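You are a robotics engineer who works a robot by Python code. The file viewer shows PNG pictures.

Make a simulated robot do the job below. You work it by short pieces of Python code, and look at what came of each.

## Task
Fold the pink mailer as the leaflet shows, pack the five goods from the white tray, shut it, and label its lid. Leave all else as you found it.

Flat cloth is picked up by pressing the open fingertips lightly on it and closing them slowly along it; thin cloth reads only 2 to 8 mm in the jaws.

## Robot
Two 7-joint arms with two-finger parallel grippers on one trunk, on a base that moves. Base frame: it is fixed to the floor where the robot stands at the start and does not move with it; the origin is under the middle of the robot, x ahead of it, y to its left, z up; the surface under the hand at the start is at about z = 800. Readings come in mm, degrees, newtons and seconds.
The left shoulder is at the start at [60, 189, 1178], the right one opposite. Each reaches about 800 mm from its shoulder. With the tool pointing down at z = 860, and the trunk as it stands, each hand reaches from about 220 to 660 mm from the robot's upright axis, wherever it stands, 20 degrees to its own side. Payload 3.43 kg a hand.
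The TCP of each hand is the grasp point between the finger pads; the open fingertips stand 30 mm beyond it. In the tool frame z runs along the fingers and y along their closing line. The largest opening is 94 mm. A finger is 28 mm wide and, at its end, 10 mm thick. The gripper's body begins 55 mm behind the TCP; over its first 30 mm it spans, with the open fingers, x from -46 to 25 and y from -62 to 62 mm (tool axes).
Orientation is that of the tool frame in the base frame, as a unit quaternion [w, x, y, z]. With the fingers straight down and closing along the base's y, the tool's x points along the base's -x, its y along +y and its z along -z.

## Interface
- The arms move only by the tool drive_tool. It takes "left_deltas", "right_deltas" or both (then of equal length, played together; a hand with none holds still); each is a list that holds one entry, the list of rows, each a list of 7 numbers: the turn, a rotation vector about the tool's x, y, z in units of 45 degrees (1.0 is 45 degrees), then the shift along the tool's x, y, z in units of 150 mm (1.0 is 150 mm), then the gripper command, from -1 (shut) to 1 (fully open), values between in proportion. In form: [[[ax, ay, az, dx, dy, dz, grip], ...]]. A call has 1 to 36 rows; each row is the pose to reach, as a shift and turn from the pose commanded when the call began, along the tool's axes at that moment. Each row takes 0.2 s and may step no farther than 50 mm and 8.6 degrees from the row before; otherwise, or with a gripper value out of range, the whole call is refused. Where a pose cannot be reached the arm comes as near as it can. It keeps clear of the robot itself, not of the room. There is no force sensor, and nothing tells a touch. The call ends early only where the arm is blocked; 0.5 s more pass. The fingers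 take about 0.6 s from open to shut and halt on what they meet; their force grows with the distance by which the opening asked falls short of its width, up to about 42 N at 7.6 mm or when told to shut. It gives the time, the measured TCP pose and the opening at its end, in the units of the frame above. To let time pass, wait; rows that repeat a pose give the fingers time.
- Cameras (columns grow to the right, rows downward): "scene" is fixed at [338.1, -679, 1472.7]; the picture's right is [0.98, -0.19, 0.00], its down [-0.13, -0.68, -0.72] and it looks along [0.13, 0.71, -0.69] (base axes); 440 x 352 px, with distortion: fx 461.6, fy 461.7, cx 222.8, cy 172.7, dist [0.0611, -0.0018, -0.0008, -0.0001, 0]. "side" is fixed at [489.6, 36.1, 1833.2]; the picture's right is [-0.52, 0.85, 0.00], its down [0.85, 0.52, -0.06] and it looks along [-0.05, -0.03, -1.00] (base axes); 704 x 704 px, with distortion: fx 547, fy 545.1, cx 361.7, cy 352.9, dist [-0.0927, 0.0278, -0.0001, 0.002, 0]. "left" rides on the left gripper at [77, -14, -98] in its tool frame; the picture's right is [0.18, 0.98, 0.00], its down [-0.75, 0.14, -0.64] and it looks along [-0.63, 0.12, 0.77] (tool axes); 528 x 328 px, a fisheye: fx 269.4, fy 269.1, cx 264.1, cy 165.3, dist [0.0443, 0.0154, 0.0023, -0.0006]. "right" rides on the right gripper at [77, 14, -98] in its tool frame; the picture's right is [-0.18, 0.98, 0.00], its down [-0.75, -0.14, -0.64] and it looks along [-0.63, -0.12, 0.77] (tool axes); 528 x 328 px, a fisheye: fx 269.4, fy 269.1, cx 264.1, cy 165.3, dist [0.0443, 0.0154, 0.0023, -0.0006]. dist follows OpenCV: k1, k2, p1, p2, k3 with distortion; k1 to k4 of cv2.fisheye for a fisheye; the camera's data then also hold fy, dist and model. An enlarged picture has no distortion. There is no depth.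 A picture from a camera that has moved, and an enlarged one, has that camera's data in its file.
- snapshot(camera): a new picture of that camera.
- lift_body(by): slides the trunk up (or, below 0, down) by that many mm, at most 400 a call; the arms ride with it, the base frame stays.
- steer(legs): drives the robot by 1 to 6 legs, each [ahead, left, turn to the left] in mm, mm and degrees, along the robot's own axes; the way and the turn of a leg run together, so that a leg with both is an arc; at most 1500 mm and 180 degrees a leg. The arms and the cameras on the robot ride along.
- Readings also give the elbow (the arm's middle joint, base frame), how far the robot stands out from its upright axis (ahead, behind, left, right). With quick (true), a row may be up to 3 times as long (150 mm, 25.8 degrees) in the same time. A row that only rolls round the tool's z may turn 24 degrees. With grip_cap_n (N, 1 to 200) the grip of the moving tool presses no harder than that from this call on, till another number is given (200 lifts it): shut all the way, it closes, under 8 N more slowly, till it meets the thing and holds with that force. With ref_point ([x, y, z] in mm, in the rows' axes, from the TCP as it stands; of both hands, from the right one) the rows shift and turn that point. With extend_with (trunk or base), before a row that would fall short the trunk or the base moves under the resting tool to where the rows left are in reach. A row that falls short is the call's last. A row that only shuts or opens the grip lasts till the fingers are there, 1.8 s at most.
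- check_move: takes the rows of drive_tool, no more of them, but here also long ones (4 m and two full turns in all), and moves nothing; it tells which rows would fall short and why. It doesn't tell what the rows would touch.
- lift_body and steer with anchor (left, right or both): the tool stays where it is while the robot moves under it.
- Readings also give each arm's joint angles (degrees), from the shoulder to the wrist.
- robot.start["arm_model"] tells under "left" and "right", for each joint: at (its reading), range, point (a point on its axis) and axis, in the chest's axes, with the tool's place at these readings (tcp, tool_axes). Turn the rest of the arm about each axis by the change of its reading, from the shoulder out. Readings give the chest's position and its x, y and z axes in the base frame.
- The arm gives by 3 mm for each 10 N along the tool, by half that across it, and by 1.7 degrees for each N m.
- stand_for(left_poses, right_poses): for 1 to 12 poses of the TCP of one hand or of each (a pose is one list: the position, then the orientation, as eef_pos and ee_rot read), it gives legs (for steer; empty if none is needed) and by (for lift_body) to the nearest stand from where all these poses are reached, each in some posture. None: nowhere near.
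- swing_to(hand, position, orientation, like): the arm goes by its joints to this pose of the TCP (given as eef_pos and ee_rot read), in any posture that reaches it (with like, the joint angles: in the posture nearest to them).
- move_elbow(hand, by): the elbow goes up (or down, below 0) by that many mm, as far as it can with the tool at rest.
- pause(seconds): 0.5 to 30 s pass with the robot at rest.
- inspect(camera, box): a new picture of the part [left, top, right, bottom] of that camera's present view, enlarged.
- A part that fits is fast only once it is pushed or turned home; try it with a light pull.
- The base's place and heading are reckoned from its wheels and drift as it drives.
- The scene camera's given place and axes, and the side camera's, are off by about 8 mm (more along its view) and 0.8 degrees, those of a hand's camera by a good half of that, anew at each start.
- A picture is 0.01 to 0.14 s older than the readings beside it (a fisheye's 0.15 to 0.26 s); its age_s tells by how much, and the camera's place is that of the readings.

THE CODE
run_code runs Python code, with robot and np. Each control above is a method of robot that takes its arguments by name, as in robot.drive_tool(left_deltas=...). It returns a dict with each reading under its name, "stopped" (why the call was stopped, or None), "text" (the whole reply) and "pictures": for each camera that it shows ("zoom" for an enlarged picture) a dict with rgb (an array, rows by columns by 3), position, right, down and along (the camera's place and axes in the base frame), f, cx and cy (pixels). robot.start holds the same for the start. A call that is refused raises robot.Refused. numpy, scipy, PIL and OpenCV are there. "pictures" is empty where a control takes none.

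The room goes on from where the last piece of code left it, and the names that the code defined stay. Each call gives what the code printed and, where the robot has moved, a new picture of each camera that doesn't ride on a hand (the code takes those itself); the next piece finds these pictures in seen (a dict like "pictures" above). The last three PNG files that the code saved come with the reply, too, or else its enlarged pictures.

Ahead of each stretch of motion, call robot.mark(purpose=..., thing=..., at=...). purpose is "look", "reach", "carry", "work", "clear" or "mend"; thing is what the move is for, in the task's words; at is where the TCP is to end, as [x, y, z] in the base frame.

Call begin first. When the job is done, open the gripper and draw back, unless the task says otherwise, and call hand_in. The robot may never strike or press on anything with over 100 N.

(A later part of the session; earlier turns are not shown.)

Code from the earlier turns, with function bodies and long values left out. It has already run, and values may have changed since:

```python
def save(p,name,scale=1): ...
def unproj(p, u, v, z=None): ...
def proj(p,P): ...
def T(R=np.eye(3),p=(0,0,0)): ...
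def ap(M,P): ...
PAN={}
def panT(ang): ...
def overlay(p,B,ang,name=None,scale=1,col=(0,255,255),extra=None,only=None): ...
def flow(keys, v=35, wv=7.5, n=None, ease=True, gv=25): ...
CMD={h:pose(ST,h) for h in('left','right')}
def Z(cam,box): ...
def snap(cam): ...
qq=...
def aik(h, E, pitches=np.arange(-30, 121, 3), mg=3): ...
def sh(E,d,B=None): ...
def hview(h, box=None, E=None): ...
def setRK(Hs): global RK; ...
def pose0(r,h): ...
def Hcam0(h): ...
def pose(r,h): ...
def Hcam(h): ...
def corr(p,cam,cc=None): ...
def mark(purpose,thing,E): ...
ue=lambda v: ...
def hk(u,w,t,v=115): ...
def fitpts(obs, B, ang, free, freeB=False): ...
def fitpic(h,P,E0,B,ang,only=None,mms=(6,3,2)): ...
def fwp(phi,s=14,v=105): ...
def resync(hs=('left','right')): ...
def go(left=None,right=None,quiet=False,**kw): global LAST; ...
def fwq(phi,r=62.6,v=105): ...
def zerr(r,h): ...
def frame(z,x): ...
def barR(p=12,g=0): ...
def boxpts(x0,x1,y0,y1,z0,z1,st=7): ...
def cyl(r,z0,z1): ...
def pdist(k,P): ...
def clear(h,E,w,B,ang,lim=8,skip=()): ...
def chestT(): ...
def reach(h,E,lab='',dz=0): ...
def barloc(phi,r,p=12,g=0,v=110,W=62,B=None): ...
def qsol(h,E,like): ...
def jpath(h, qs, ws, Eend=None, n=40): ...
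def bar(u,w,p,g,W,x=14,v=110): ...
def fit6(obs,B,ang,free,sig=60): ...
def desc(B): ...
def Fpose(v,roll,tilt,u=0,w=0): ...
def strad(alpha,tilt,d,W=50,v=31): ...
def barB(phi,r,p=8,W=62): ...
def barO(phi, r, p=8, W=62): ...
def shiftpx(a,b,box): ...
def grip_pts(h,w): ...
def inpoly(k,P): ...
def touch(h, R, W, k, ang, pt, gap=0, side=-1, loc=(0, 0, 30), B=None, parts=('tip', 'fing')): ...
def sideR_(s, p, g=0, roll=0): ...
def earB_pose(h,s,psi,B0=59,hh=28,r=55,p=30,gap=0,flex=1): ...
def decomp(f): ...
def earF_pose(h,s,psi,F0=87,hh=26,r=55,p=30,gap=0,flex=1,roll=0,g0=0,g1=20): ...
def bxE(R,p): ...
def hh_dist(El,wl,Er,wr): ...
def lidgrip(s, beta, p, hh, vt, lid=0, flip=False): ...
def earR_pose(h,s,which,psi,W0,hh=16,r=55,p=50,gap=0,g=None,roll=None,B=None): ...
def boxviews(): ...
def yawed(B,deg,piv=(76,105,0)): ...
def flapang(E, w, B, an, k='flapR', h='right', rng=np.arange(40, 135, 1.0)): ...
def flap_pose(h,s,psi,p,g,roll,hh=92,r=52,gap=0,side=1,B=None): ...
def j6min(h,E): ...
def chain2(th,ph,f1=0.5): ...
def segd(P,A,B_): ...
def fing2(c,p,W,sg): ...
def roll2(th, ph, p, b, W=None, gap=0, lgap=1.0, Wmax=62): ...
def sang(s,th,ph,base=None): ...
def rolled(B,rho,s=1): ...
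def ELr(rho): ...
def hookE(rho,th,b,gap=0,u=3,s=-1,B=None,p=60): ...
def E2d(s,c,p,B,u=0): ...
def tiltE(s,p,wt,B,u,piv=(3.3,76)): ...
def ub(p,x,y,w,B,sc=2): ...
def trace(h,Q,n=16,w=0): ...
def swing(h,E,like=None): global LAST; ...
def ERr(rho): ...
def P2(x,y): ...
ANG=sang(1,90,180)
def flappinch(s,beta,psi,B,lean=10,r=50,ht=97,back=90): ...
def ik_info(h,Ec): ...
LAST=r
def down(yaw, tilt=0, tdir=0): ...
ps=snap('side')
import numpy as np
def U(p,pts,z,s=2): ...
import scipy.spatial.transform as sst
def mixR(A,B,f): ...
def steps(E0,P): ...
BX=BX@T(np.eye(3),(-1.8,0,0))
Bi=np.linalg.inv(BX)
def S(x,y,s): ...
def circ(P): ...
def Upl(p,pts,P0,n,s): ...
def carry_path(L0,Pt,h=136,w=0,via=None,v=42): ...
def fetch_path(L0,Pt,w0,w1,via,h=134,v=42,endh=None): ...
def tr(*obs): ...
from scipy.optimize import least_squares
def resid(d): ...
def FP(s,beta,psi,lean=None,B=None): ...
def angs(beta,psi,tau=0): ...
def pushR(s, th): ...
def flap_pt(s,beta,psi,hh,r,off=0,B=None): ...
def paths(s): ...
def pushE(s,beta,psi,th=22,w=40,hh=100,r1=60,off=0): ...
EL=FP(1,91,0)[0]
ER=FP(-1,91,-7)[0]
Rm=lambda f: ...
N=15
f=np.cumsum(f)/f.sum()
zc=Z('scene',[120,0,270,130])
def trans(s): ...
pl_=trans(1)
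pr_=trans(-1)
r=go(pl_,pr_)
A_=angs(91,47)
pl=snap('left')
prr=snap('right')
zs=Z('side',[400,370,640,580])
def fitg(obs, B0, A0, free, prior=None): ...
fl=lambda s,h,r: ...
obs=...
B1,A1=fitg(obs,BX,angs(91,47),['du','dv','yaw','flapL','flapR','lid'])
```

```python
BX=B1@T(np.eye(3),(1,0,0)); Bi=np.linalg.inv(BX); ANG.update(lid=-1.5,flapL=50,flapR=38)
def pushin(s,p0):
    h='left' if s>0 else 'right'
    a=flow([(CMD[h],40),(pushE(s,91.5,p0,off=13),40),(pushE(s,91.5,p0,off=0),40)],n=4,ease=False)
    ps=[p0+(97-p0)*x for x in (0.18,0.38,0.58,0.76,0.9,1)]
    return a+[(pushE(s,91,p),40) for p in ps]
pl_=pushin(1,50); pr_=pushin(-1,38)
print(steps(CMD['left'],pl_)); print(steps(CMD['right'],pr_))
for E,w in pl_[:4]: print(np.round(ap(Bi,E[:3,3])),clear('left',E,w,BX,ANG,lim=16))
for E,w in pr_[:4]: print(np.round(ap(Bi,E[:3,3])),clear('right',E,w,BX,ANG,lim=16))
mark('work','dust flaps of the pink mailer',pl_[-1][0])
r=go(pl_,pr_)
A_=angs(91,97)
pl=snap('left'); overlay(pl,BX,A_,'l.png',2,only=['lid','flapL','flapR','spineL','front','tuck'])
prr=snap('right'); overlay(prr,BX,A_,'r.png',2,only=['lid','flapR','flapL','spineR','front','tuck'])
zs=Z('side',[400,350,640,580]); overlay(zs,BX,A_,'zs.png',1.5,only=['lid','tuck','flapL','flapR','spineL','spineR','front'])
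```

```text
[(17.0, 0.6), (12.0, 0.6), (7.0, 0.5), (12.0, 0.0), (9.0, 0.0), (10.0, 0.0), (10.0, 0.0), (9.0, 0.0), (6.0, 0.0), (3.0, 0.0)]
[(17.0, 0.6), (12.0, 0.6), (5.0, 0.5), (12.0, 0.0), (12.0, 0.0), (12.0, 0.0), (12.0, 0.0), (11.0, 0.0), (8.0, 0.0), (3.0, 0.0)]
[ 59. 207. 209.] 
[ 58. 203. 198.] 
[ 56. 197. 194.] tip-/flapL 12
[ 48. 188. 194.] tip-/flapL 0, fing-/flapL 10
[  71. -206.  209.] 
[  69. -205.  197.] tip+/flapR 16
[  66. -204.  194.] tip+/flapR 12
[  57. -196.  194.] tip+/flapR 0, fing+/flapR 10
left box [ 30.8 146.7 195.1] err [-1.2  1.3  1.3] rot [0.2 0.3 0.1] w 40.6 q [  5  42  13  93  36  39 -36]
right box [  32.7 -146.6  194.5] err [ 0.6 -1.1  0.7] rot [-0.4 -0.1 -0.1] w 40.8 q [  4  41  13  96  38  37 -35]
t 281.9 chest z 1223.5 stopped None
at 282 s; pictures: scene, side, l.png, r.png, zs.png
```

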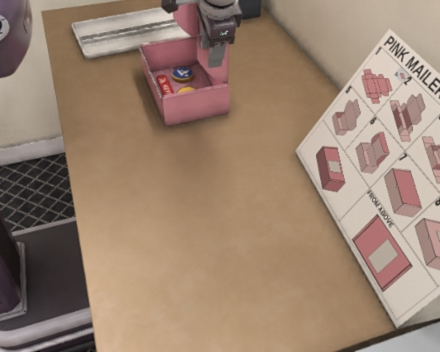

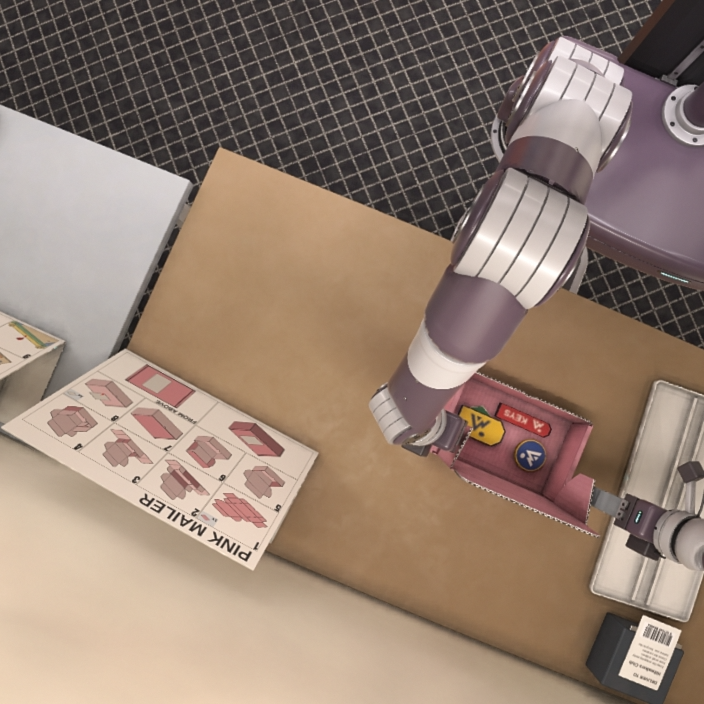

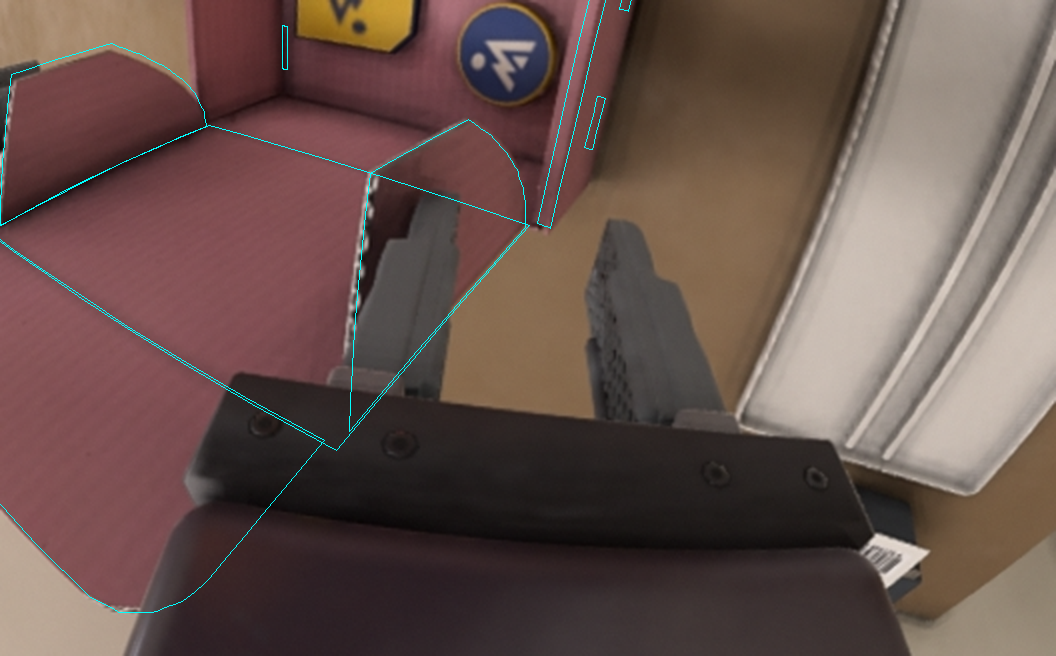

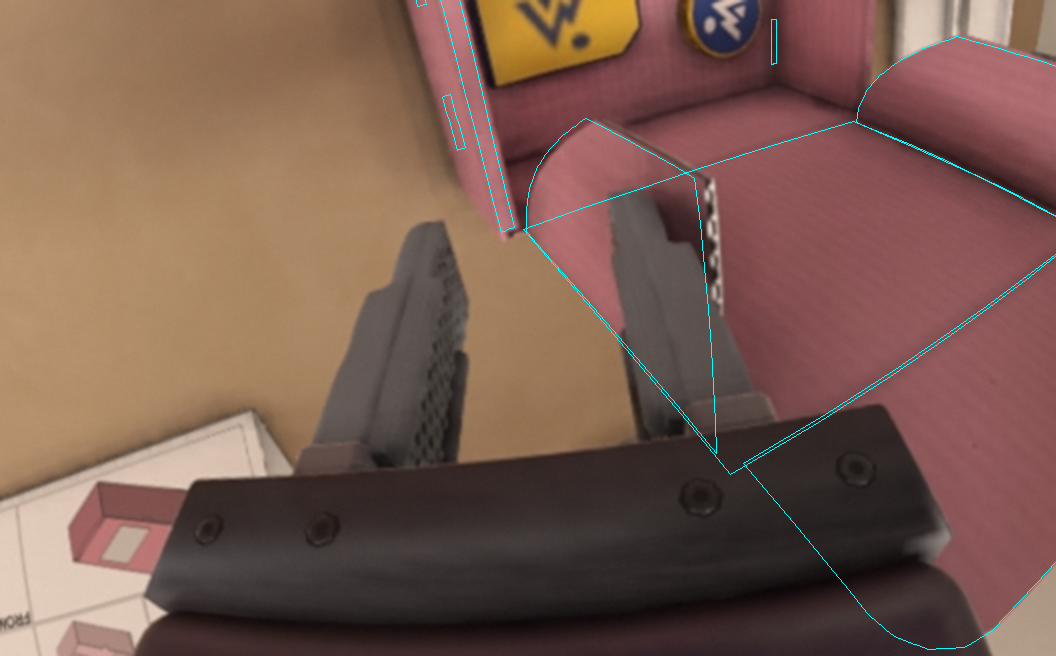

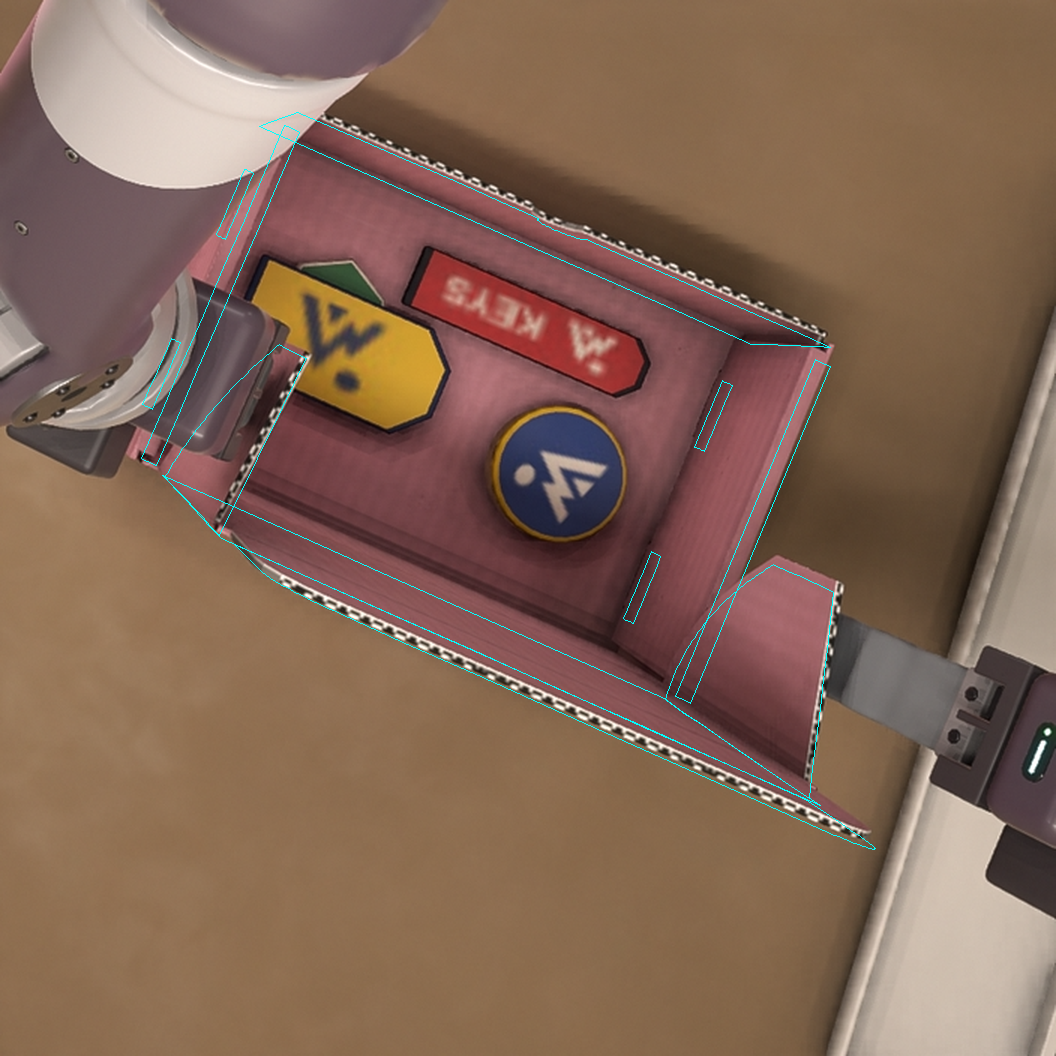

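```python
N=10
f=np.r_[0.5,np.ones(N-2),0.5]; f=np.cumsum(f)/f.sum()
bs=91-(91-46)*f
pl_=[(pushE(1,b,97),40) for b in bs]; pr_=[(pushE(-1,b,97),40) for b in bs]
mark('work','lid of the pink mailer',pl_[-1][0])
r=go(pl_,pr_)
A_=angs(46,97)
pl=snap('left'); overlay(pl,BX,A_,'l.png',2,only=['lid','flapL','spineL','front','tuck'])
prr=snap('right'); overlay(prr,BX,A_,'r.png',2,only=['lid','flapR','spineR','front','tuck'])
zc=Z('scene',[110,0,260,130]); overlay(zc,BX,A_,'zc.png',2,only=['front','sideR','spineL','spineR','lid','flapR','tuck'])
```

```text
left box [-30.2 145.9 142.9] err [ 0.   0.5 -0.1] rot [ 0.1  0.3 -0. ] w 41.0 q [  6  41  22 102  52  28 -56]
right box [ -30.7 -145.6  143.3] err [-0.5 -0.2  0.3] rot [ 0. -0.  0.] w 40.8 q [  5  36  28 100  56  27 -57]
t 284.4 chest z 1226.8 stopped None
at 284 s; pictures: scene, side, l.png, r.png, zc.png
```

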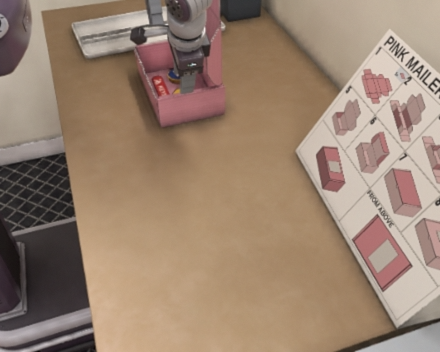

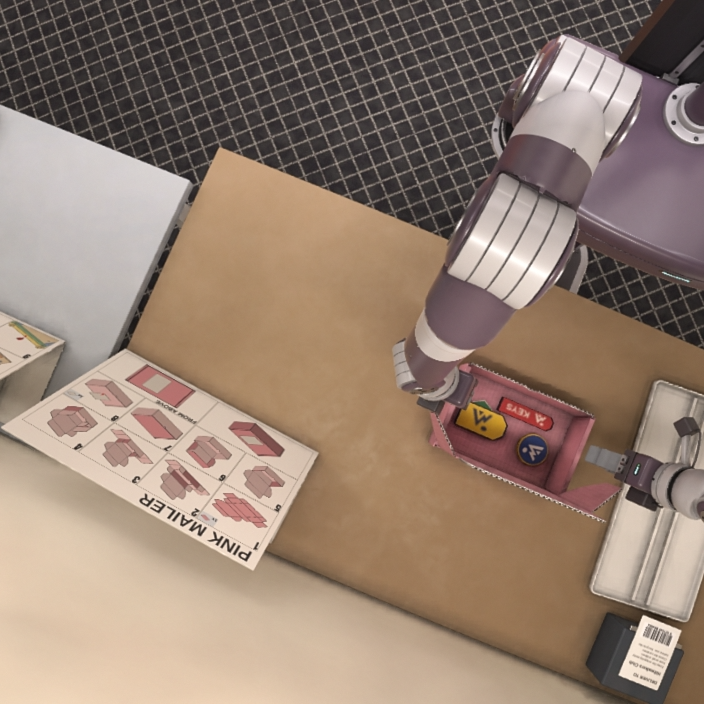

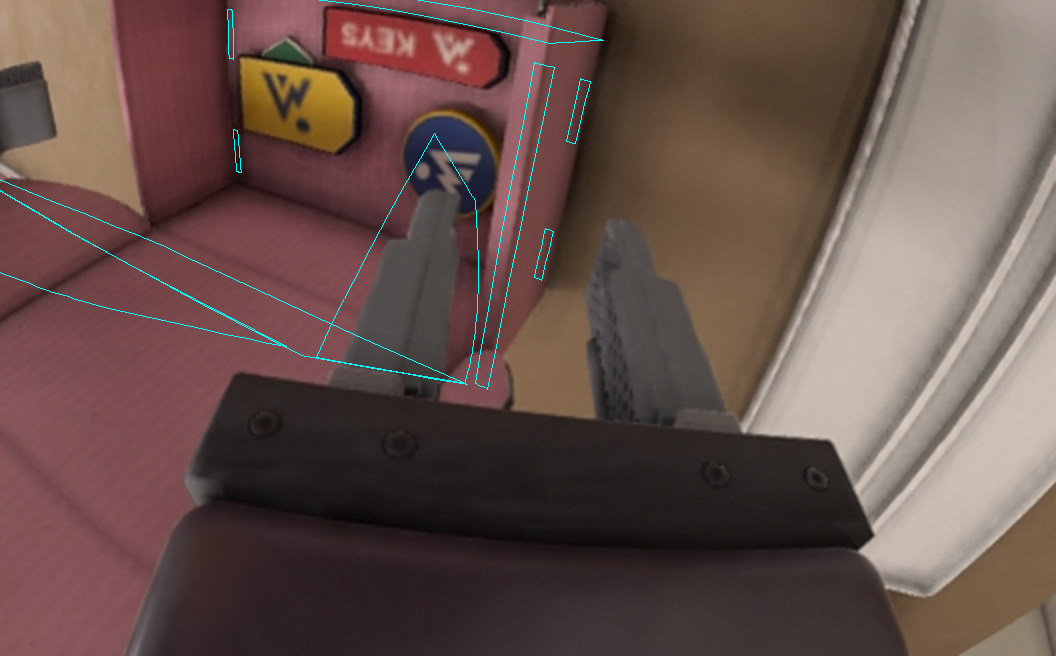

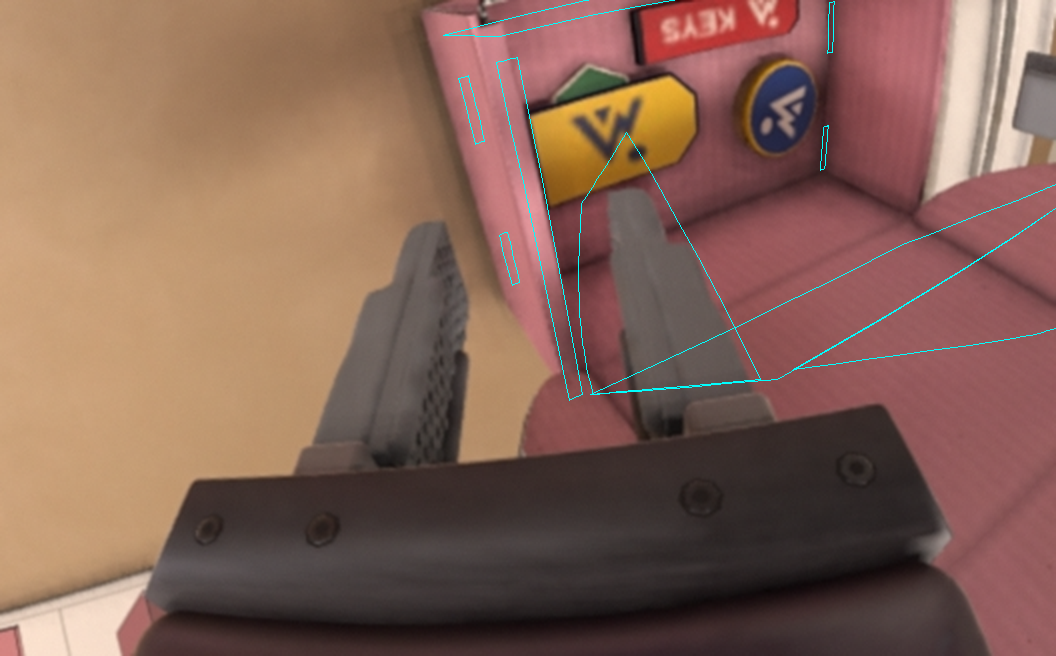

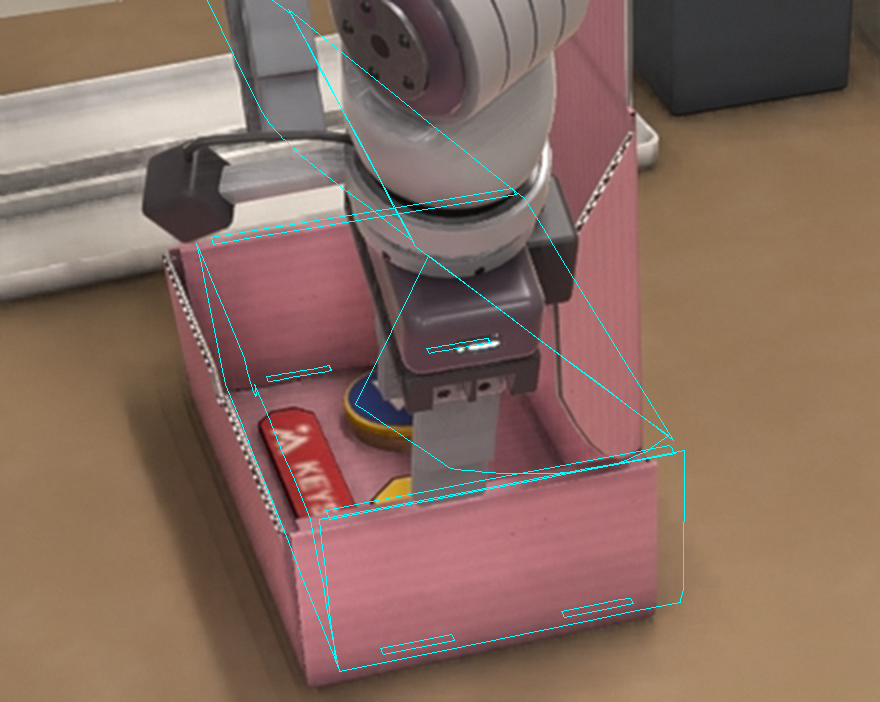

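```python
zs=Z('side',[400,340,640,560]); save(zs,'zs.png',1.5)
zc=Z('scene',[110,0,260,130]); save(zc,'zc.png',2)
```

```text
at 284 s; pictures: zs.png, zc.png
```

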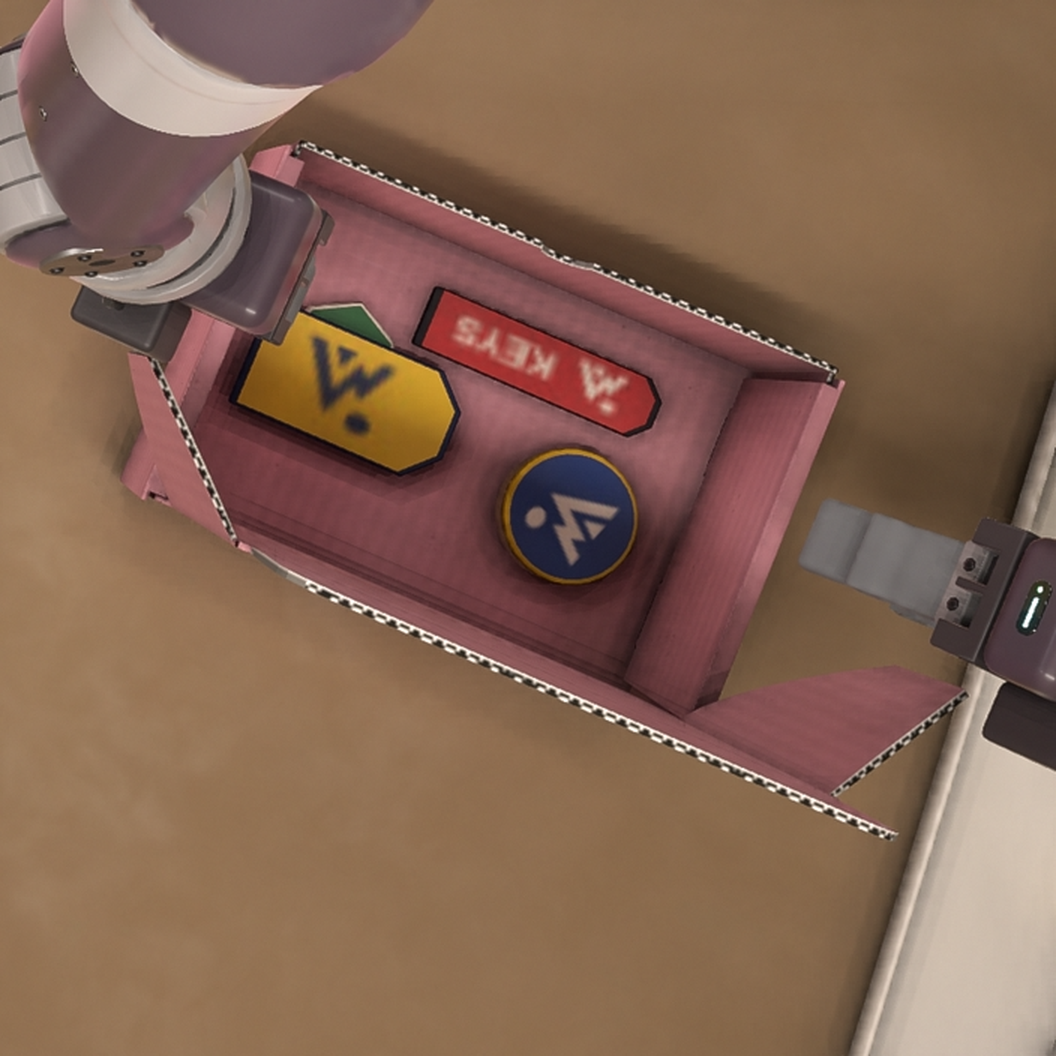

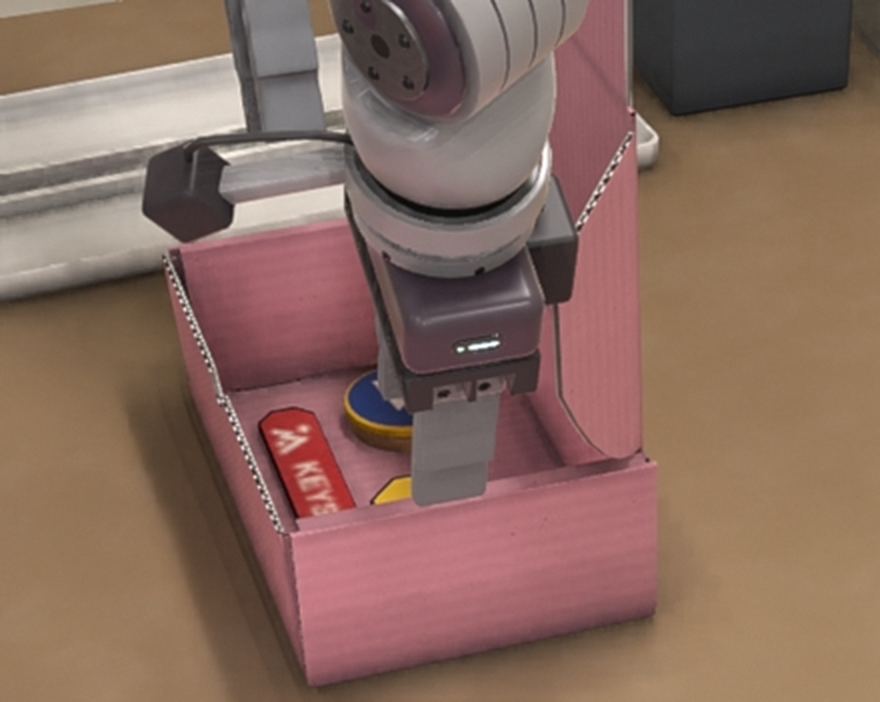

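```python
obs=[(zs,1.5,'flapL',fl(1,118.7,68),(967,692)),(zs,1.5,'flapL',fl(1,65.5,68),(893,666)),(zs,1.5,'flapL',fl(1,142.6,0),(834,795)),
(zs,1.5,'flapR',fl(-1,142.6,0),(234,540)),
(zs,1.5,'front',(-152.84,-117.4,0),(301,144)),(zs,1.5,'front',(-152.84,117.4,0),(836,374)),(zs,1.5,'front',(-152.84,-10.9,0),(544,248)),(zs,1.5,'front',(-152.84,10.9,0),(594,268)),
(zc,2,'flapR',fl(-1,65.5,68),(559,400)),(zc,2,'flapR',fl(-1,142.6,0),(632,131)),(zc,2,'front',(-152.84,-117.4,0),(282,533)),(zc,2,'front',(-152.84,117.4,0),(166,256)),(zc,2,'front',(-152.84,10.9,0),(218,386))]
B1,A1=fitg(obs,BX,dict(angs(85,47),flapL=50,flapR=42),['du','dv','yaw','flapL','flapR','lid'])
print(A1['lid'],A1['flapL'],A1['flapR'],np.round(B1[:3,3],1),np.degrees(np.arctan2(B1[1,0],B1[0,0])))
overlay(zs,B1,A1,'zs.png',1.5,only=['lid','tuck','flapL','flapR','spineL','spineR','front'])
overlay(pl,B1,A1,'l.png',2,only=['lid','flapL','flapR','spineL','front','tuck'])
overlay(prr,B1,A1,'r.png',2,only=['lid','flapR','flapL','spineR','front','tuck'])
```

```text
{'du': np.float64(-14.2), 'dv': np.float64(-4.1), 'yaw': np.float64(0.7), 'flapL': np.float64(0.9), 'flapR': np.float64(3.5), 'lid': np.float64(-2.5)}
[[-0.7, -0.8], [0.5, 1.1], [-1.7, 0.4], [1.0, 0.0], [-0.4, 0.0], [-0.1, -0.5], [-0.7, -0.2], [-0.8, 0.3], [0.1, -0.8], [-1.1, -0.4], [0.1, -0.3], [-0.2, -1.0], [-1.7, -7.1]]
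2.49394184242472 50.93531096517392 45.49732876524833 [421.5 304.3 801.4] 7.794394140801225
at 284 s; pictures: zs.png, l.png, r.png
```

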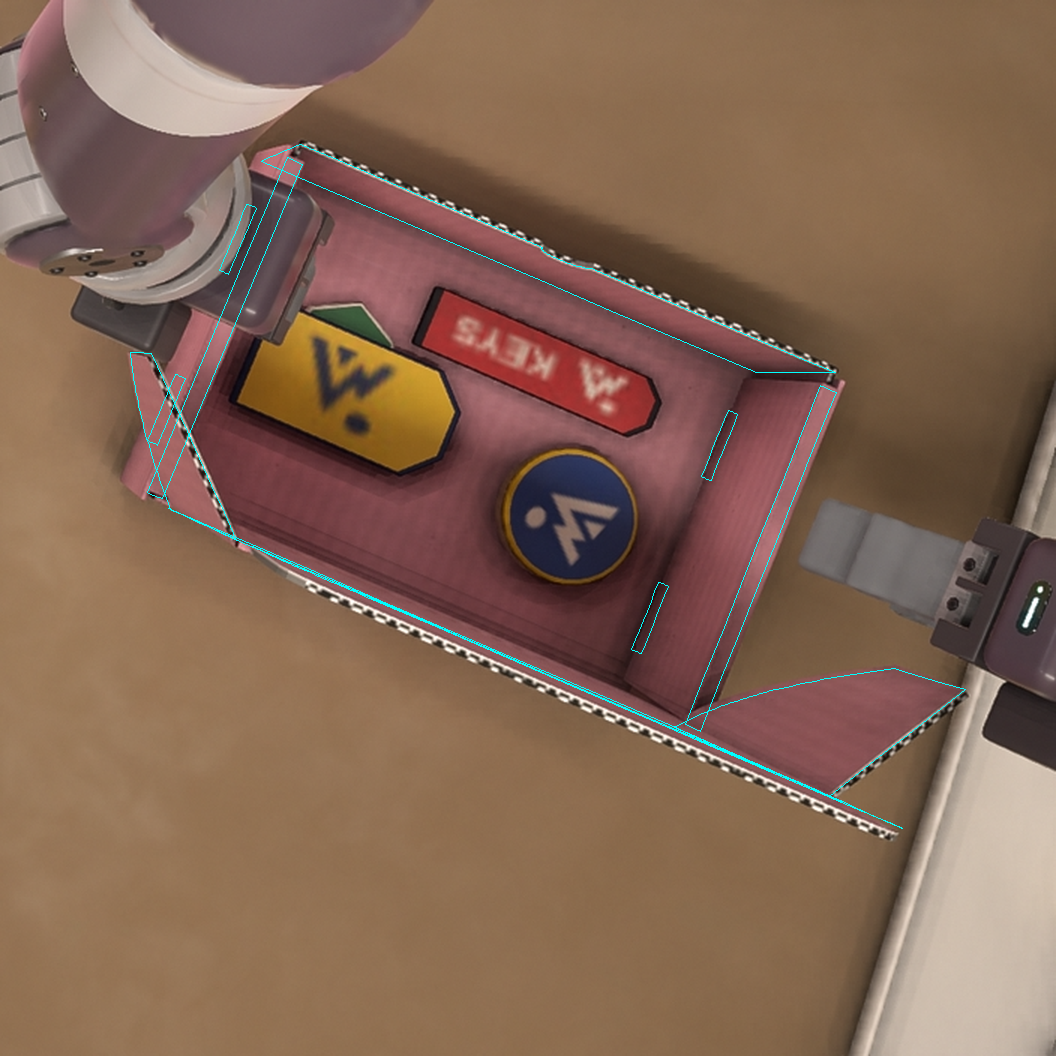

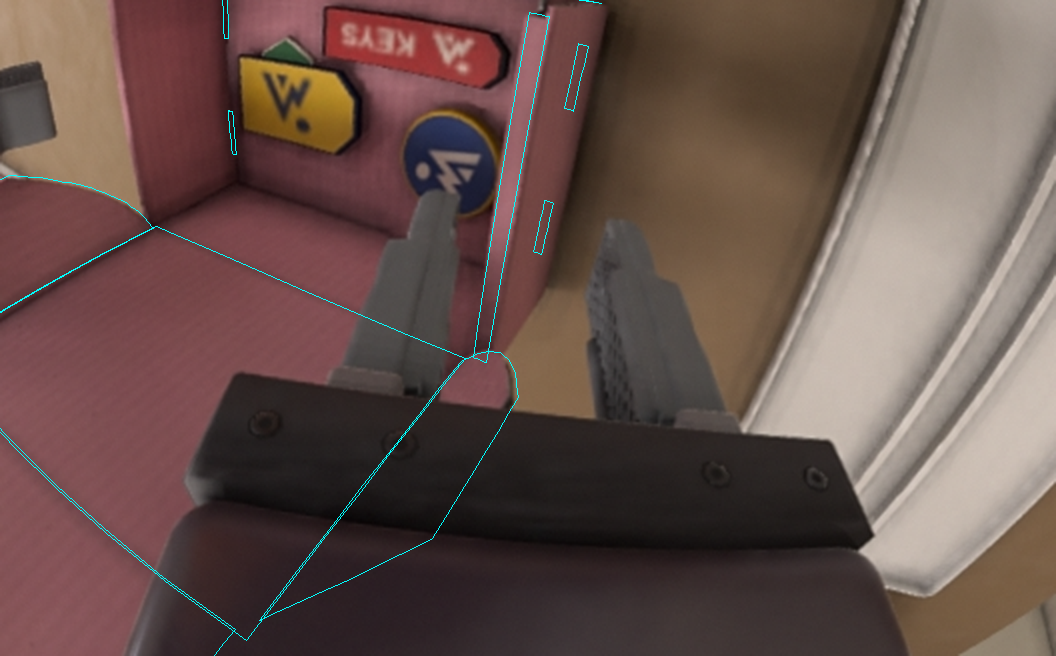

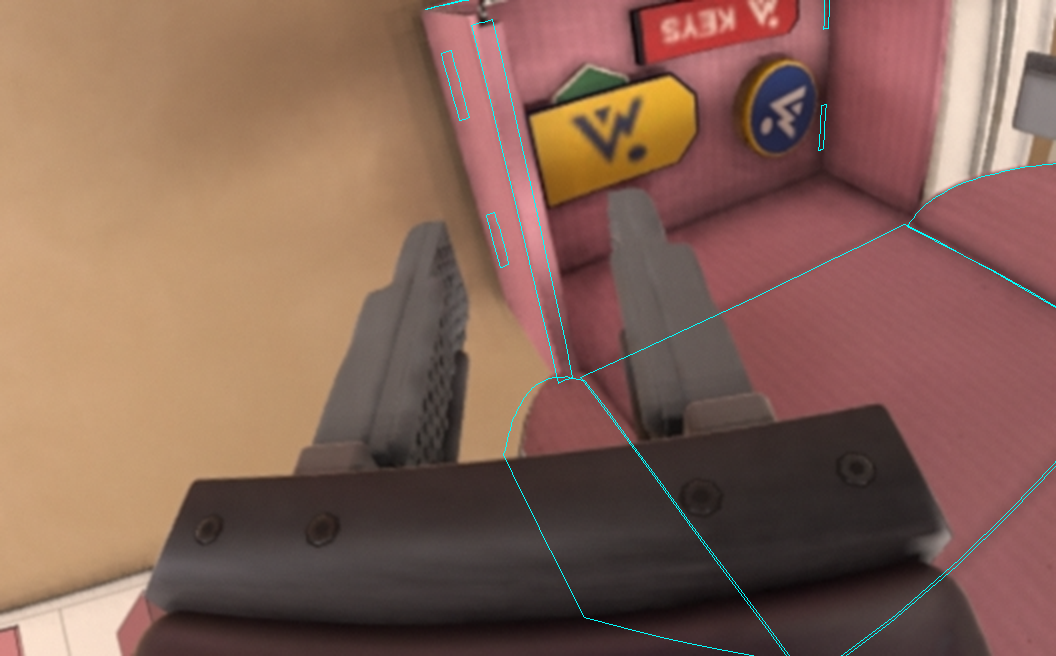

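```python
BX=B1; Bi=np.linalg.inv(BX); ANG.update(lid=2.5,flapL=51,flapR=49); YB=7.8
C=chestT(); print('chest in box',np.round(ap(Bi,C[:3,3])),'yaw rel',np.degrees(np.arctan2((Bi@C)[1,0],(Bi@C)[0,0])))
def sols(h,E,dz=0,mg=2,step=1.5,dchest=(0,0)):
    Cc=C.copy(); Cc[:3,3]+=C[:3,:3]@np.array([dchest[0],dchest[1],dz])
    return aik(h,np.linalg.inv(Cc)@E,pitches=np.arange(-30,100,step),mg=mg)
def FP2(s,beta,psi,B,lean=0,r=52,ht=101): return flappinch(s,beta,psi,B,lean=lean,r=r,ht=ht)[0]
for dz in (-60,0,60,120):
  for du in (25,75,125,150):
    B=BX@T(np.eye(3),(du,0,0)); line=[]
    for beta in (88,75,68,62,56,50,45):
        o=[x[1] for x in sols('left',FP2(1,beta,93,B,lean=-2,r=55),dz) if x[1][5]>0]
        if o:
            q=min(o,key=lambda q:abs(q[4])); line.append('%d:[%d %d %d]'%(beta,q[4],q[5],q[6]))
        else: line.append('%d:-'%beta)
    print(dz,du,' '.join(line))
```

```text
chest in box [-434.   -3.  426.] yaw rel 0.6630929241777036
-60 25 88:[0 52 13] 75:[-4 39 18] 68:[-12 21 28] 62:[-40 10 57] 56:[-120 10 139] 50:[-145 20 165] 45:-
-60 75 88:[0 52 12] 75:[-3 47 16] 68:[-7 31 21] 62:[-16 20 30] 56:[-50 9 65] 50:[-125 11 142] 45:[-146 20 164]
-60 125 88:- 75:[-2 51 14] 68:[-5 40 17] 62:[-10 27 23] 56:[-28 13 41] 50:[-88 8 102] 45:[-141 15 156]
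-60 150 88:- 75:[-2 51 13] 68:[-4 46 15] 62:[-8 31 20] 56:[-20 17 32] 50:[-67 8 80] 45:[-130 11 144]
0 25 88:[0 52 13] 75:[-5 30 19] 68:[-17 15 33] 62:[-63 7 80] 56:[-137 13 156] 50:- 45:-
0 75 88:[0 52 12] 75:[-3 39 16] 68:[-9 24 23] 62:[-28 11 42] 56:[-109 7 125] 50:[-148 18 165] 45:-
0 125 88:[0 52 11] 75:[-2 50 14] 68:[-6 32 18] 62:[-14 20 27] 56:[-54 7 68] 50:[-131 10 145] 45:[-151 20 166]
0 150 88:- 75:[-2 51 13] 68:[-5 40 16] 62:[-11 24 23] 56:[-30 12 42] 50:[-110 8 123] 45:[-146 16 160]
60 25 88:[0 52 13] 75:[-6 23 21] 68:[-31 8 47] 62:[-130 8 148] 56:- 50:- 45:-
60 75 88:[0 52 12] 75:[-4 33 17] 68:[-13 16 27] 62:[-61 6 76] 56:[-143 12 159] 50:- 45:-
60 125 88:[0 52 11] 75:[-2 42 14] 68:[-7 28 19] 62:[-20 14 33] 56:[-89 6 102] 50:[-148 15 162] 45:-
60 150 88:- 75:[-2 44 14] 68:[-6 32 17] 62:[-13 19 25] 56:[-45 8 57] 50:[-134 10 147] 45:[-151 18 165]
120 25 88:[0 49 13] 75:[-8 17 23] 68:[-71 4 88] 62:[-146 12 164] 56:- 50:- 45:-
120 75 88:[0 52 12] 75:[-4 29 18] 68:[-18 12 32] 62:[-104 5 119] 56:[-150 15 166] 50:- 45:-
120 125 88:[0 52 11] 75:[-3 36 15] 68:[-8 25 20] 62:[-22 12 35] 56:[-102 6 116] 50:[-150 16 165] 45:-
120 150 88:[0 52 11] 75:[-2 39 14] 68:[-7 26 19] 62:[-15 16 28] 56:[-53 7 66] 50:[-134 10 147] 45:[-151 18 165]
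at 284 s; pictures: none, as the robot has not moved
```

```python
for dz in (-60,-100,-140,-180):
  o=[x[1] for x in sols('left',FP2(1,87.5,50,BX,lean=0,r=55),dz) if x[1][5]>0]
  o2=[x[1] for x in sols('left',sh(FP2(1,87.5,50,BX,lean=0,r=55),(0,0,35)),dz) if x[1][5]>0]
  print('dz',dz,'take hold J6',[round(q[5]) for q in o][:1],[round(q[5]) for q in o][-1:],'above',[round(q[5]) for q in o2][:1])
  for du in (25,75,110):
    B=BX@T(np.eye(3),(du,0,0)); line=[]
    for beta in (88,75,68,62,56,50,45):
        o=[x[1] for x in sols('left',FP2(1,beta,93,B,lean=-2,r=55),dz) if x[1][5]>0]
        if o:
            q=min(o,key=lambda q:abs(q[4])); line.append('%d:[%d %d %d]'%(beta,q[4],q[5],q[6]))
            if beta==50: qq=np.round(q)
        else: line.append('%d:-'%beta)
    print('  ',du,' '.join(line),qq)
am=robot.start['arm_model']['left']; print([j['range'] for j in am['joints']] if 'joints' in am else {k:(v if k!='joints' else 0) for k,v in am.items()})
```

```text
dz -60 take hold J6 [35] [52] above [40]
   25 88:[0 52 13] 75:[-4 39 18] 68:[-12 21 28] 62:[-40 10 57] 56:[-120 10 139] 50:[-145 20 165] 45:- [ -20.  -16.   83.   93. -145.   20.  165.]
   75 88:[0 52 12] 75:[-3 47 16] 68:[-7 31 21] 62:[-16 20 30] 56:[-50 9 65] 50:[-125 11 142] 45:[-146 20 164] [ -16.  -14.   92.   72. -126.   12.  142.]
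   110 88:- 75:[-2 51 14] 68:[-5 37 18] 62:[-12 24 25] 56:[-32 12 46] 50:[-107 8 121] 45:[-143 16 158] [ -15.   -8.   91.   62. -107.    9.  122.]
dz -100 take hold J6 [41] [52] above [47]
   25 88:[0 52 13] 75:[-4 41 18] 68:[-11 24 26] 62:[-31 12 48] 56:[-104 9 122] 50:[-142 19 162] 45:- [ -20.  -14.   69.  104. -143.   19.  163.]
   75 88:- 75:[-2 51 15] 68:[-6 39 19] 62:[-15 21 29] 56:[-44 10 59] 50:[-119 10 135] 45:[-141 18 159] [ -16.  -15.   80.   84. -120.   11.  136.]
   110 88:- 75:[-2 51 14] 68:[-5 43 17] 62:[-10 30 22] 56:[-22 17 35] 50:[-68 9 82] 45:[-126 12 141] [-15. -15.  90.  64. -69.   9.  83.]
dz -140 take hold J6 [49] [52] above []
   25 88:- 75:[-3 45 18] 68:[-9 28 24] 62:[-23 16 40] 56:[-76 9 94] 50:[-133 15 152] 45:[-146 25 167] [ -20.  -15.   57.  112. -133.   16.  153.]
   75 88:- 75:[-2 51 15] 68:[-6 40 19] 62:[-13 24 27] 56:[-35 13 49] 50:[-104 9 120] 45:[-139 17 155] [ -16.  -15.   68.   92. -104.   10.  120.]
   110 88:- 75:[-2 51 14] 68:[-4 50 16] 62:[-8 36 20] 56:[-20 19 33] 50:[-60 9 74] 45:[-120 11 135] [-15. -15.  78.  75. -61.  10.  75.]
dz -180 take hold J6 [] [] above []
   25 88:- 75:[-3 50 17] 68:[-8 33 23] 62:[-18 20 34] 56:[-53 11 70] 50:[-113 12 132] 45:[-137 20 158] [ -20.  -16.   47.  117. -113.   12.  132.]
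   75 88:- 75:[-2 51 15] 68:[-5 45 18] 62:[-11 29 25] 56:[-26 16 40] 50:[-78 9 93] 45:[-127 14 143] [-16. -15.  58.  98. -78.  10.  94.]
   110 88:- 75:[-2 51 14] 68:[-4 52 16] 62:[-8 39 20] 56:[-17 23 29] 50:[-47 11 61] 45:[-106 10 121] [-15. -15.  66.  83. -48.  12.  61.]
{'at': [24.29, 32.72, 17.59, 93.6, 0.01, 36.06, -24.3], 'range': [[-129.0, 129.0], [-18.0, 155.0], [-26.0, 95.0], [2.0, 147.0], [-164.0, 164.0], [-115.0, 55.0], [-172.0, 172.0]], 'point': [[58.3, 187.7, -99.3], [58.2, 187.6, 0.7], [136.2, 222.7, 134.4], [267.6, 282.0, 209.4], [339.7, 314.5, 160.0], [438.7, 359.3, 11.6], [438.9, 359.3, -58.4]], 'axis': [[-0.0015, -0.0011, 1.0], [-0.4113, 0.9115, 0.0004], [-0.4113, 0.9115, 0.0004], [-0.4113, 0.9115, 0.0004], [-0.5382, -0.2432, 0.8069], [-0.4114, 0.9114, 0.0002], [-0.0021, -0.0012, 1.0]], 'slides': [False, False, False, False, False, False, False], 'tcp': [439.1, 359.5, -193.4], 'tool_axes': [[-1.0, 0.0001, -0.0021], [0.0001, 1.0, 0.0012], [0.0021, 0.0012, -1.0]]}
at 284 s; pictures: none, as the robot has not moved
```

```python
def brief(h,E,dz=0):
    o=[x for x in sols(h,E,dz) if x[1][5]<0 and abs(x[1][4])<120]
    if not o: return '-'
    f=lambda x:'p%d[%d %d %d]'%(x[0],x[1][4],x[1][5],x[1][6])
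    return f(o[0])+'>'+f(o[-1])
LAM,PH,PR_=42,74,47
def FN(s,beta,psi,B): return flappinch(s,beta,psi,B,lean=LAM,r=PR_,ht=PH)[0]
for D in (100,130):
    for beta,fr in [(87.5,0),(78,0.25),(69,0.5),(60,0.75),(51,1)]:
        B=BX@T(np.eye(3),(D*fr,0,0)); E=FN(1,beta,94,B)
        print(D,beta,np.round(ap(Bi,E[:3,3])),brief('left',E),clear('left',E,4,B,angs(beta,94),lim=12,skip=('flapL',)))
B=BX@T(np.eye(3),(120,0,0)); E=FN(1,51,94,B)
for tau in (30,60,90,100,108,115): print(tau,clear('left',E,4,B,angs(51,94,tau),lim=20,skip=('flapL','spineL','innerL','sideL','earBL','earFL','front')))
# label poses
for D in (100,130,150):
  for dv in (0,30):
    B=BX@T(np.eye(3),(D,dv,0)); t=np.radians(12)
    out=[]
    for xs in (1,-1):
        E=B@T(frame((np.cos(t),0,-np.sin(t)),(0,xs,0)),(-70,-20,98))
        out.append(brief('left',E))
    print('label',D,dv,out)
print('table edge',np.round([ap(Bi,unproj(ps,x,y,z=800)) for x,y in [(270,551),(585,680)]]))
```

```text
100 87.5 [  5. 104. 170.] p-3[20 -54 5]>p25[36 -28 -14] 
100 78 [ 16. 104. 157.] p-10[21 -70 9]>p18[28 -44 -5] 
100 69 [ 29. 104. 143.] p-13[22 -82 10]>p12[25 -58 0] 
100 60 [ 45. 104. 127.] p-15[23 -92 11]>p10[24 -69 0] 
100 51 [ 64. 104. 109.] p-13[23 -100 10]>p12[23 -76 0] 
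130 87.5 [  5. 104. 170.] p-3[20 -54 5]>p25[36 -28 -14] 
130 78 [ 23. 104. 157.] p-9[20 -69 8]>p19[29 -43 -6] 
130 69 [ 44. 104. 143.] p-10[21 -79 8]>p15[25 -56 -1] 
130 60 [ 68. 104. 127.] p-10[21 -88 9]>p15[23 -65 0] 
130 51 [ 94. 104. 109.] p-7[21 -94 8]>p19[22 -69 -1] 
30 
60 hous/tuck 15
90 fing-/tuck 16, carr-/tuck 15, rail/tuck 11, hous/tuck 18
100 fing+/tuck 16, fing-/tuck 9, carr-/tuck 15, rail/tuck 20
108 fing+/tuck 12, fing-/tuck 5
115 tip+/tuck 17, fing+/tuck 10, tip-/tuck 15, fing-/tuck 2
label 100 0 ['p-4[43 -86 -81]>p21[47 -68 -100]', 'p-4[43 -86 98]>p21[47 -68 79]']
label 100 30 ['p-9[39 -90 -79]>p16[41 -71 -96]', 'p-9[39 -90 100]>p16[41 -71 83]']
label 130 0 ['p0[40 -83 -85]>p27[45 -63 -104]', 'p0[40 -83 94]>p27[45 -63 75]']
label 130 30 ['p-4[35 -87 -82]>p21[38 -67 -98]', 'p-4[35 -87 97]>p21[38 -67 81]']
label 150 0 ['p3[38 -81 -87]>p31[44 -59 -106]', 'p3[38 -81 92]>p30[44 -61 74]']
label 150 30 ['p-1[33 -85 -84]>p25[37 -63 -101]', 'p-1[33 -85 95]>p25[37 -63 78]']
table edge [[ 380. -310.   -2.]
 [ 376.  330.   -1.]]
at 284 s; pictures: none, as the robot has not moved
```

```python
for f in [jpath,qsol,swing]:
    print('=====',f.__name__); decomp(f)
BETA0=87.5
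def edge(s,psi,B=None): return flap_pt(s,BETA0,psi,100,68,off=-1.15,B=B)
def catchE(s,psi,w,gap=0,back=0):
    E=FN(s,BETA0,94,BX); n=E[:3,1]*np.sign(s*(Bi[:3,:3]@E[:3,1])[1])
    return T(E[:3,:3],E[:3,3]+edge(s,psi)-edge(s,94)-n*(w/2-3-gap)-E[:3,2]*back)
for s,h in ((1,'left'),(-1,'right')):
    for a in [(50,56,12,50),(50,56,12,25),(50,56,12,0),(50,50,0,0),(70,36,0,0),(94,6,0,0)]:
        E=catchE(s,*a); print(h,a,np.round(ap(Bi,E[:3,3])),brief(h,E),clear(h,E,a[1],BX,dict(ANG,flapL=a[0],flapR=a[0]),lim=16))
q0={h:np.array(LAST[h+'_joint angles']) for h in ('left','right')}; print(q0)
```

```text
===== jpath
jpath : np array + NULL|self LAST h '_joint angles' + BINARY_ CALL1 q0 np array + NULL|self q0 BUILD_L1 list + NULL qs CALL1 + CALL1 Q np r_ 0 np cumsum + NULL|self np linalg norm + NULL|self np diff + NULL|self Q 0 ('axis',) CALL_KW2 1 ('axis',) CALL_KW2 CALL1 BUILD_T2 BINARY_ s np linspace + NULL|self 0 s -1 BINARY_ n CALL3 t PchipInterpolator + NULL s, Q CALL2 t CALL1 q chestT + NULL CALL0 C, q GET_ITE x SWAP2 BUILD_L0 SWAP2 GET_ITE to L2 x, C fk + NULL h, x CALL2 @ LIST_AP2 to L1 END_FOR POP_TOP Es x np interp + NULL|self t, s WID h BINARY_ BUILD_L1 list + NULL ws CALL1 + CALL3 W CMD h BINARY_ np linalg inv + NULL|self Es 0 BINARY_ CALL1 @ d0, Eend to L3 np eye + NULL|self 4 CALL1 to L4 Eend np linalg inv + NULL|self Es -1 BINARY_ CALL1 @ d1 BUILD_L0 out enumerate + NULL Es CALL1 GET_ITE to L6 UNPACK_2 i E i n 1 - / a d0 E @ d1 E @ B_ A out append + NULL|self T + NULL Slerp + NULL 0 1 BUILD_L2 Rot from_matrix + NULL|self A None 3 BUILD_S2 None 3 BUILD_S2 BUILD_T2 BINARY_ B_ None 3 BUILD_S2 None 3 BUILD_S2 BUILD_T2 BINARY_ BUILD_L2 CALL1 CALL2 a CALL1 as_matrix + NULL|self CALL0 A None 3 BUILD_S2 3 BUILD_T2 BINARY_ 1 a - * B_ None 3 BUILD_S2 3 BUILD_T2 BINARY_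 a * + CALL2 W i BINARY_ BUILD_T2 CALL1 POP_TOP to L5 END_FOR POP_TOP out RETURN_ SWAP2 POP_TOP SWAP2 x RERAISE0

===== qsol
qsol : like aik + NULL h np linalg inv + NULL|self chestT + NULL CALL0 CALL1 E @ np arange + NULL|self -30 121 1.5 CALL3 CALL3 o min + NULL o like BUILD_T1 <code object <lambda> at 0x7f6d047ee040, file "code40", line 4> MAKE_FU closure ('key',) CALL_KW2 1 BINARY_ RETURN_

===== swing
swing : np linalg inv + NULL|self RK CALL1 E @ Er Rot from_matrix + NULL|self Er None 3 BUILD_S2 None 3 BUILD_S2 BUILD_T2 BINARY_ CALL1 as_quat + NULL|self CALL0 q dict + NULL h, Er None 3 BUILD_S2 3 BUILD_T2 BINARY_ GET_ITE x SWAP2 BUILD_L0 SWAP2 GET_ITE to L2 x float + NULL x CALL1 LIST_AP2 to L1 END_FOR POP_TOP SWAP2 x float + NULL q 3 BINARY_ CALL1 float + NULL q 0 BINARY_ CALL1 float + NULL q 1 BINARY_ CALL1 float + NULL q 2 BINARY_ CALL1 BUILD_L4 ('hand', 'position', 'orientation') CALL_KW3 kw like to L5 like GET_ITE x SWAP2 BUILD_L0 SWAP2 GET_ITE to L4 x float + NULL x CALL1 LIST_AP2 to L3 END_FOR POP_TOP SWAP2 x kw 'like' STORE_S robot swing_to () BUILD_M0 kw DICT_ME1 CALL_FU1 r, r LAST E copy + NULL|self CALL0 CMD h STORE_S report + NULL r CALL1 POP_TOP r RETURN_ SWAP2 POP_TOP SWAP2 x RERAISE0 SWAP2 POP_TOP SWAP2 x RERAISE0

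left (50, 56, 12, 50) [-13. 138. 206.] p-3[15 -54 4]>p24[26 -29 -10] tip+/flapL 14
left (50, 56, 12, 25) [  4. 139. 189.] p-3[14 -54 4]>p25[26 -27 -10] tip+/flapL 14, fing+/flapL 14
left (50, 56, 12, 0) [ 22. 140. 171.] p-1[13 -53 3]>p25[24 -27 -10] tip+/flapL 14, fing+/flapL 12, tip-/flapL 7
left (50, 50, 0, 0) [ 22. 131. 171.] p-1[15 -53 3]>p27[28 -26 -12] tip+/flapL 2, fing+/flapL 0, tip-/lid 16, tip-/flapL 11
left (70, 36, 0, 0) [ 10. 117. 170.] p-3[18 -54 5]>p25[32 -28 -13] tip+/flapL 2, fing+/flapL 0
left (94, 6, 0, 0) [  5. 104. 170.] p-3[20 -54 5]>p25[36 -28 -14] tip+/flapL 2, fing+/flapL 0, tip-/flapL 2, fing-/flapL -0
right (50, 56, 12, 50) [ -13. -138.  206.] p-4[17 -55 5]>p22[28 -30 -10] tip-/flapR 14
right (50, 56, 12, 25) [   4. -139.  189.] p-3[16 -54 4]>p25[29 -27 -12] tip-/flapR 14, fing-/flapR 14
right (50, 56, 12, 0) [  22. -140.  171.] p-3[15 -54 3]>p25[27 -27 -11] tip+/flapR 7, tip-/flapR 14, fing-/flapR 12
right (50, 50, 0, 0) [  22. -131.  171.] p-1[17 -53 3]>p25[30 -28 -12] tip+/lid 16, tip+/flapR 11, tip-/flapR 2, fing-/flapR 0
right (70, 36, 0, 0) [  10. -117.  170.] p-4[19 -55 5]>p24[33 -29 -12] tip-/flapR 2, fing-/flapR 0
right (94, 6, 0, 0) [   5. -104.  170.] p-4[22 -55 6]>p24[38 -30 -14] tip+/flapR 2, fing+/flapR -0, tip-/flapR 2, fing-/flapR 0
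{'left': array([  5.7,  41.2,  21.7, 102. ,  52.3,  27.9, -56.3]), 'right': array([  4.9,  36.4,  28.5, 100.5,  56. ,  26.7, -56.7])}
at 284 s; pictures: none, as the robot has not moved
```

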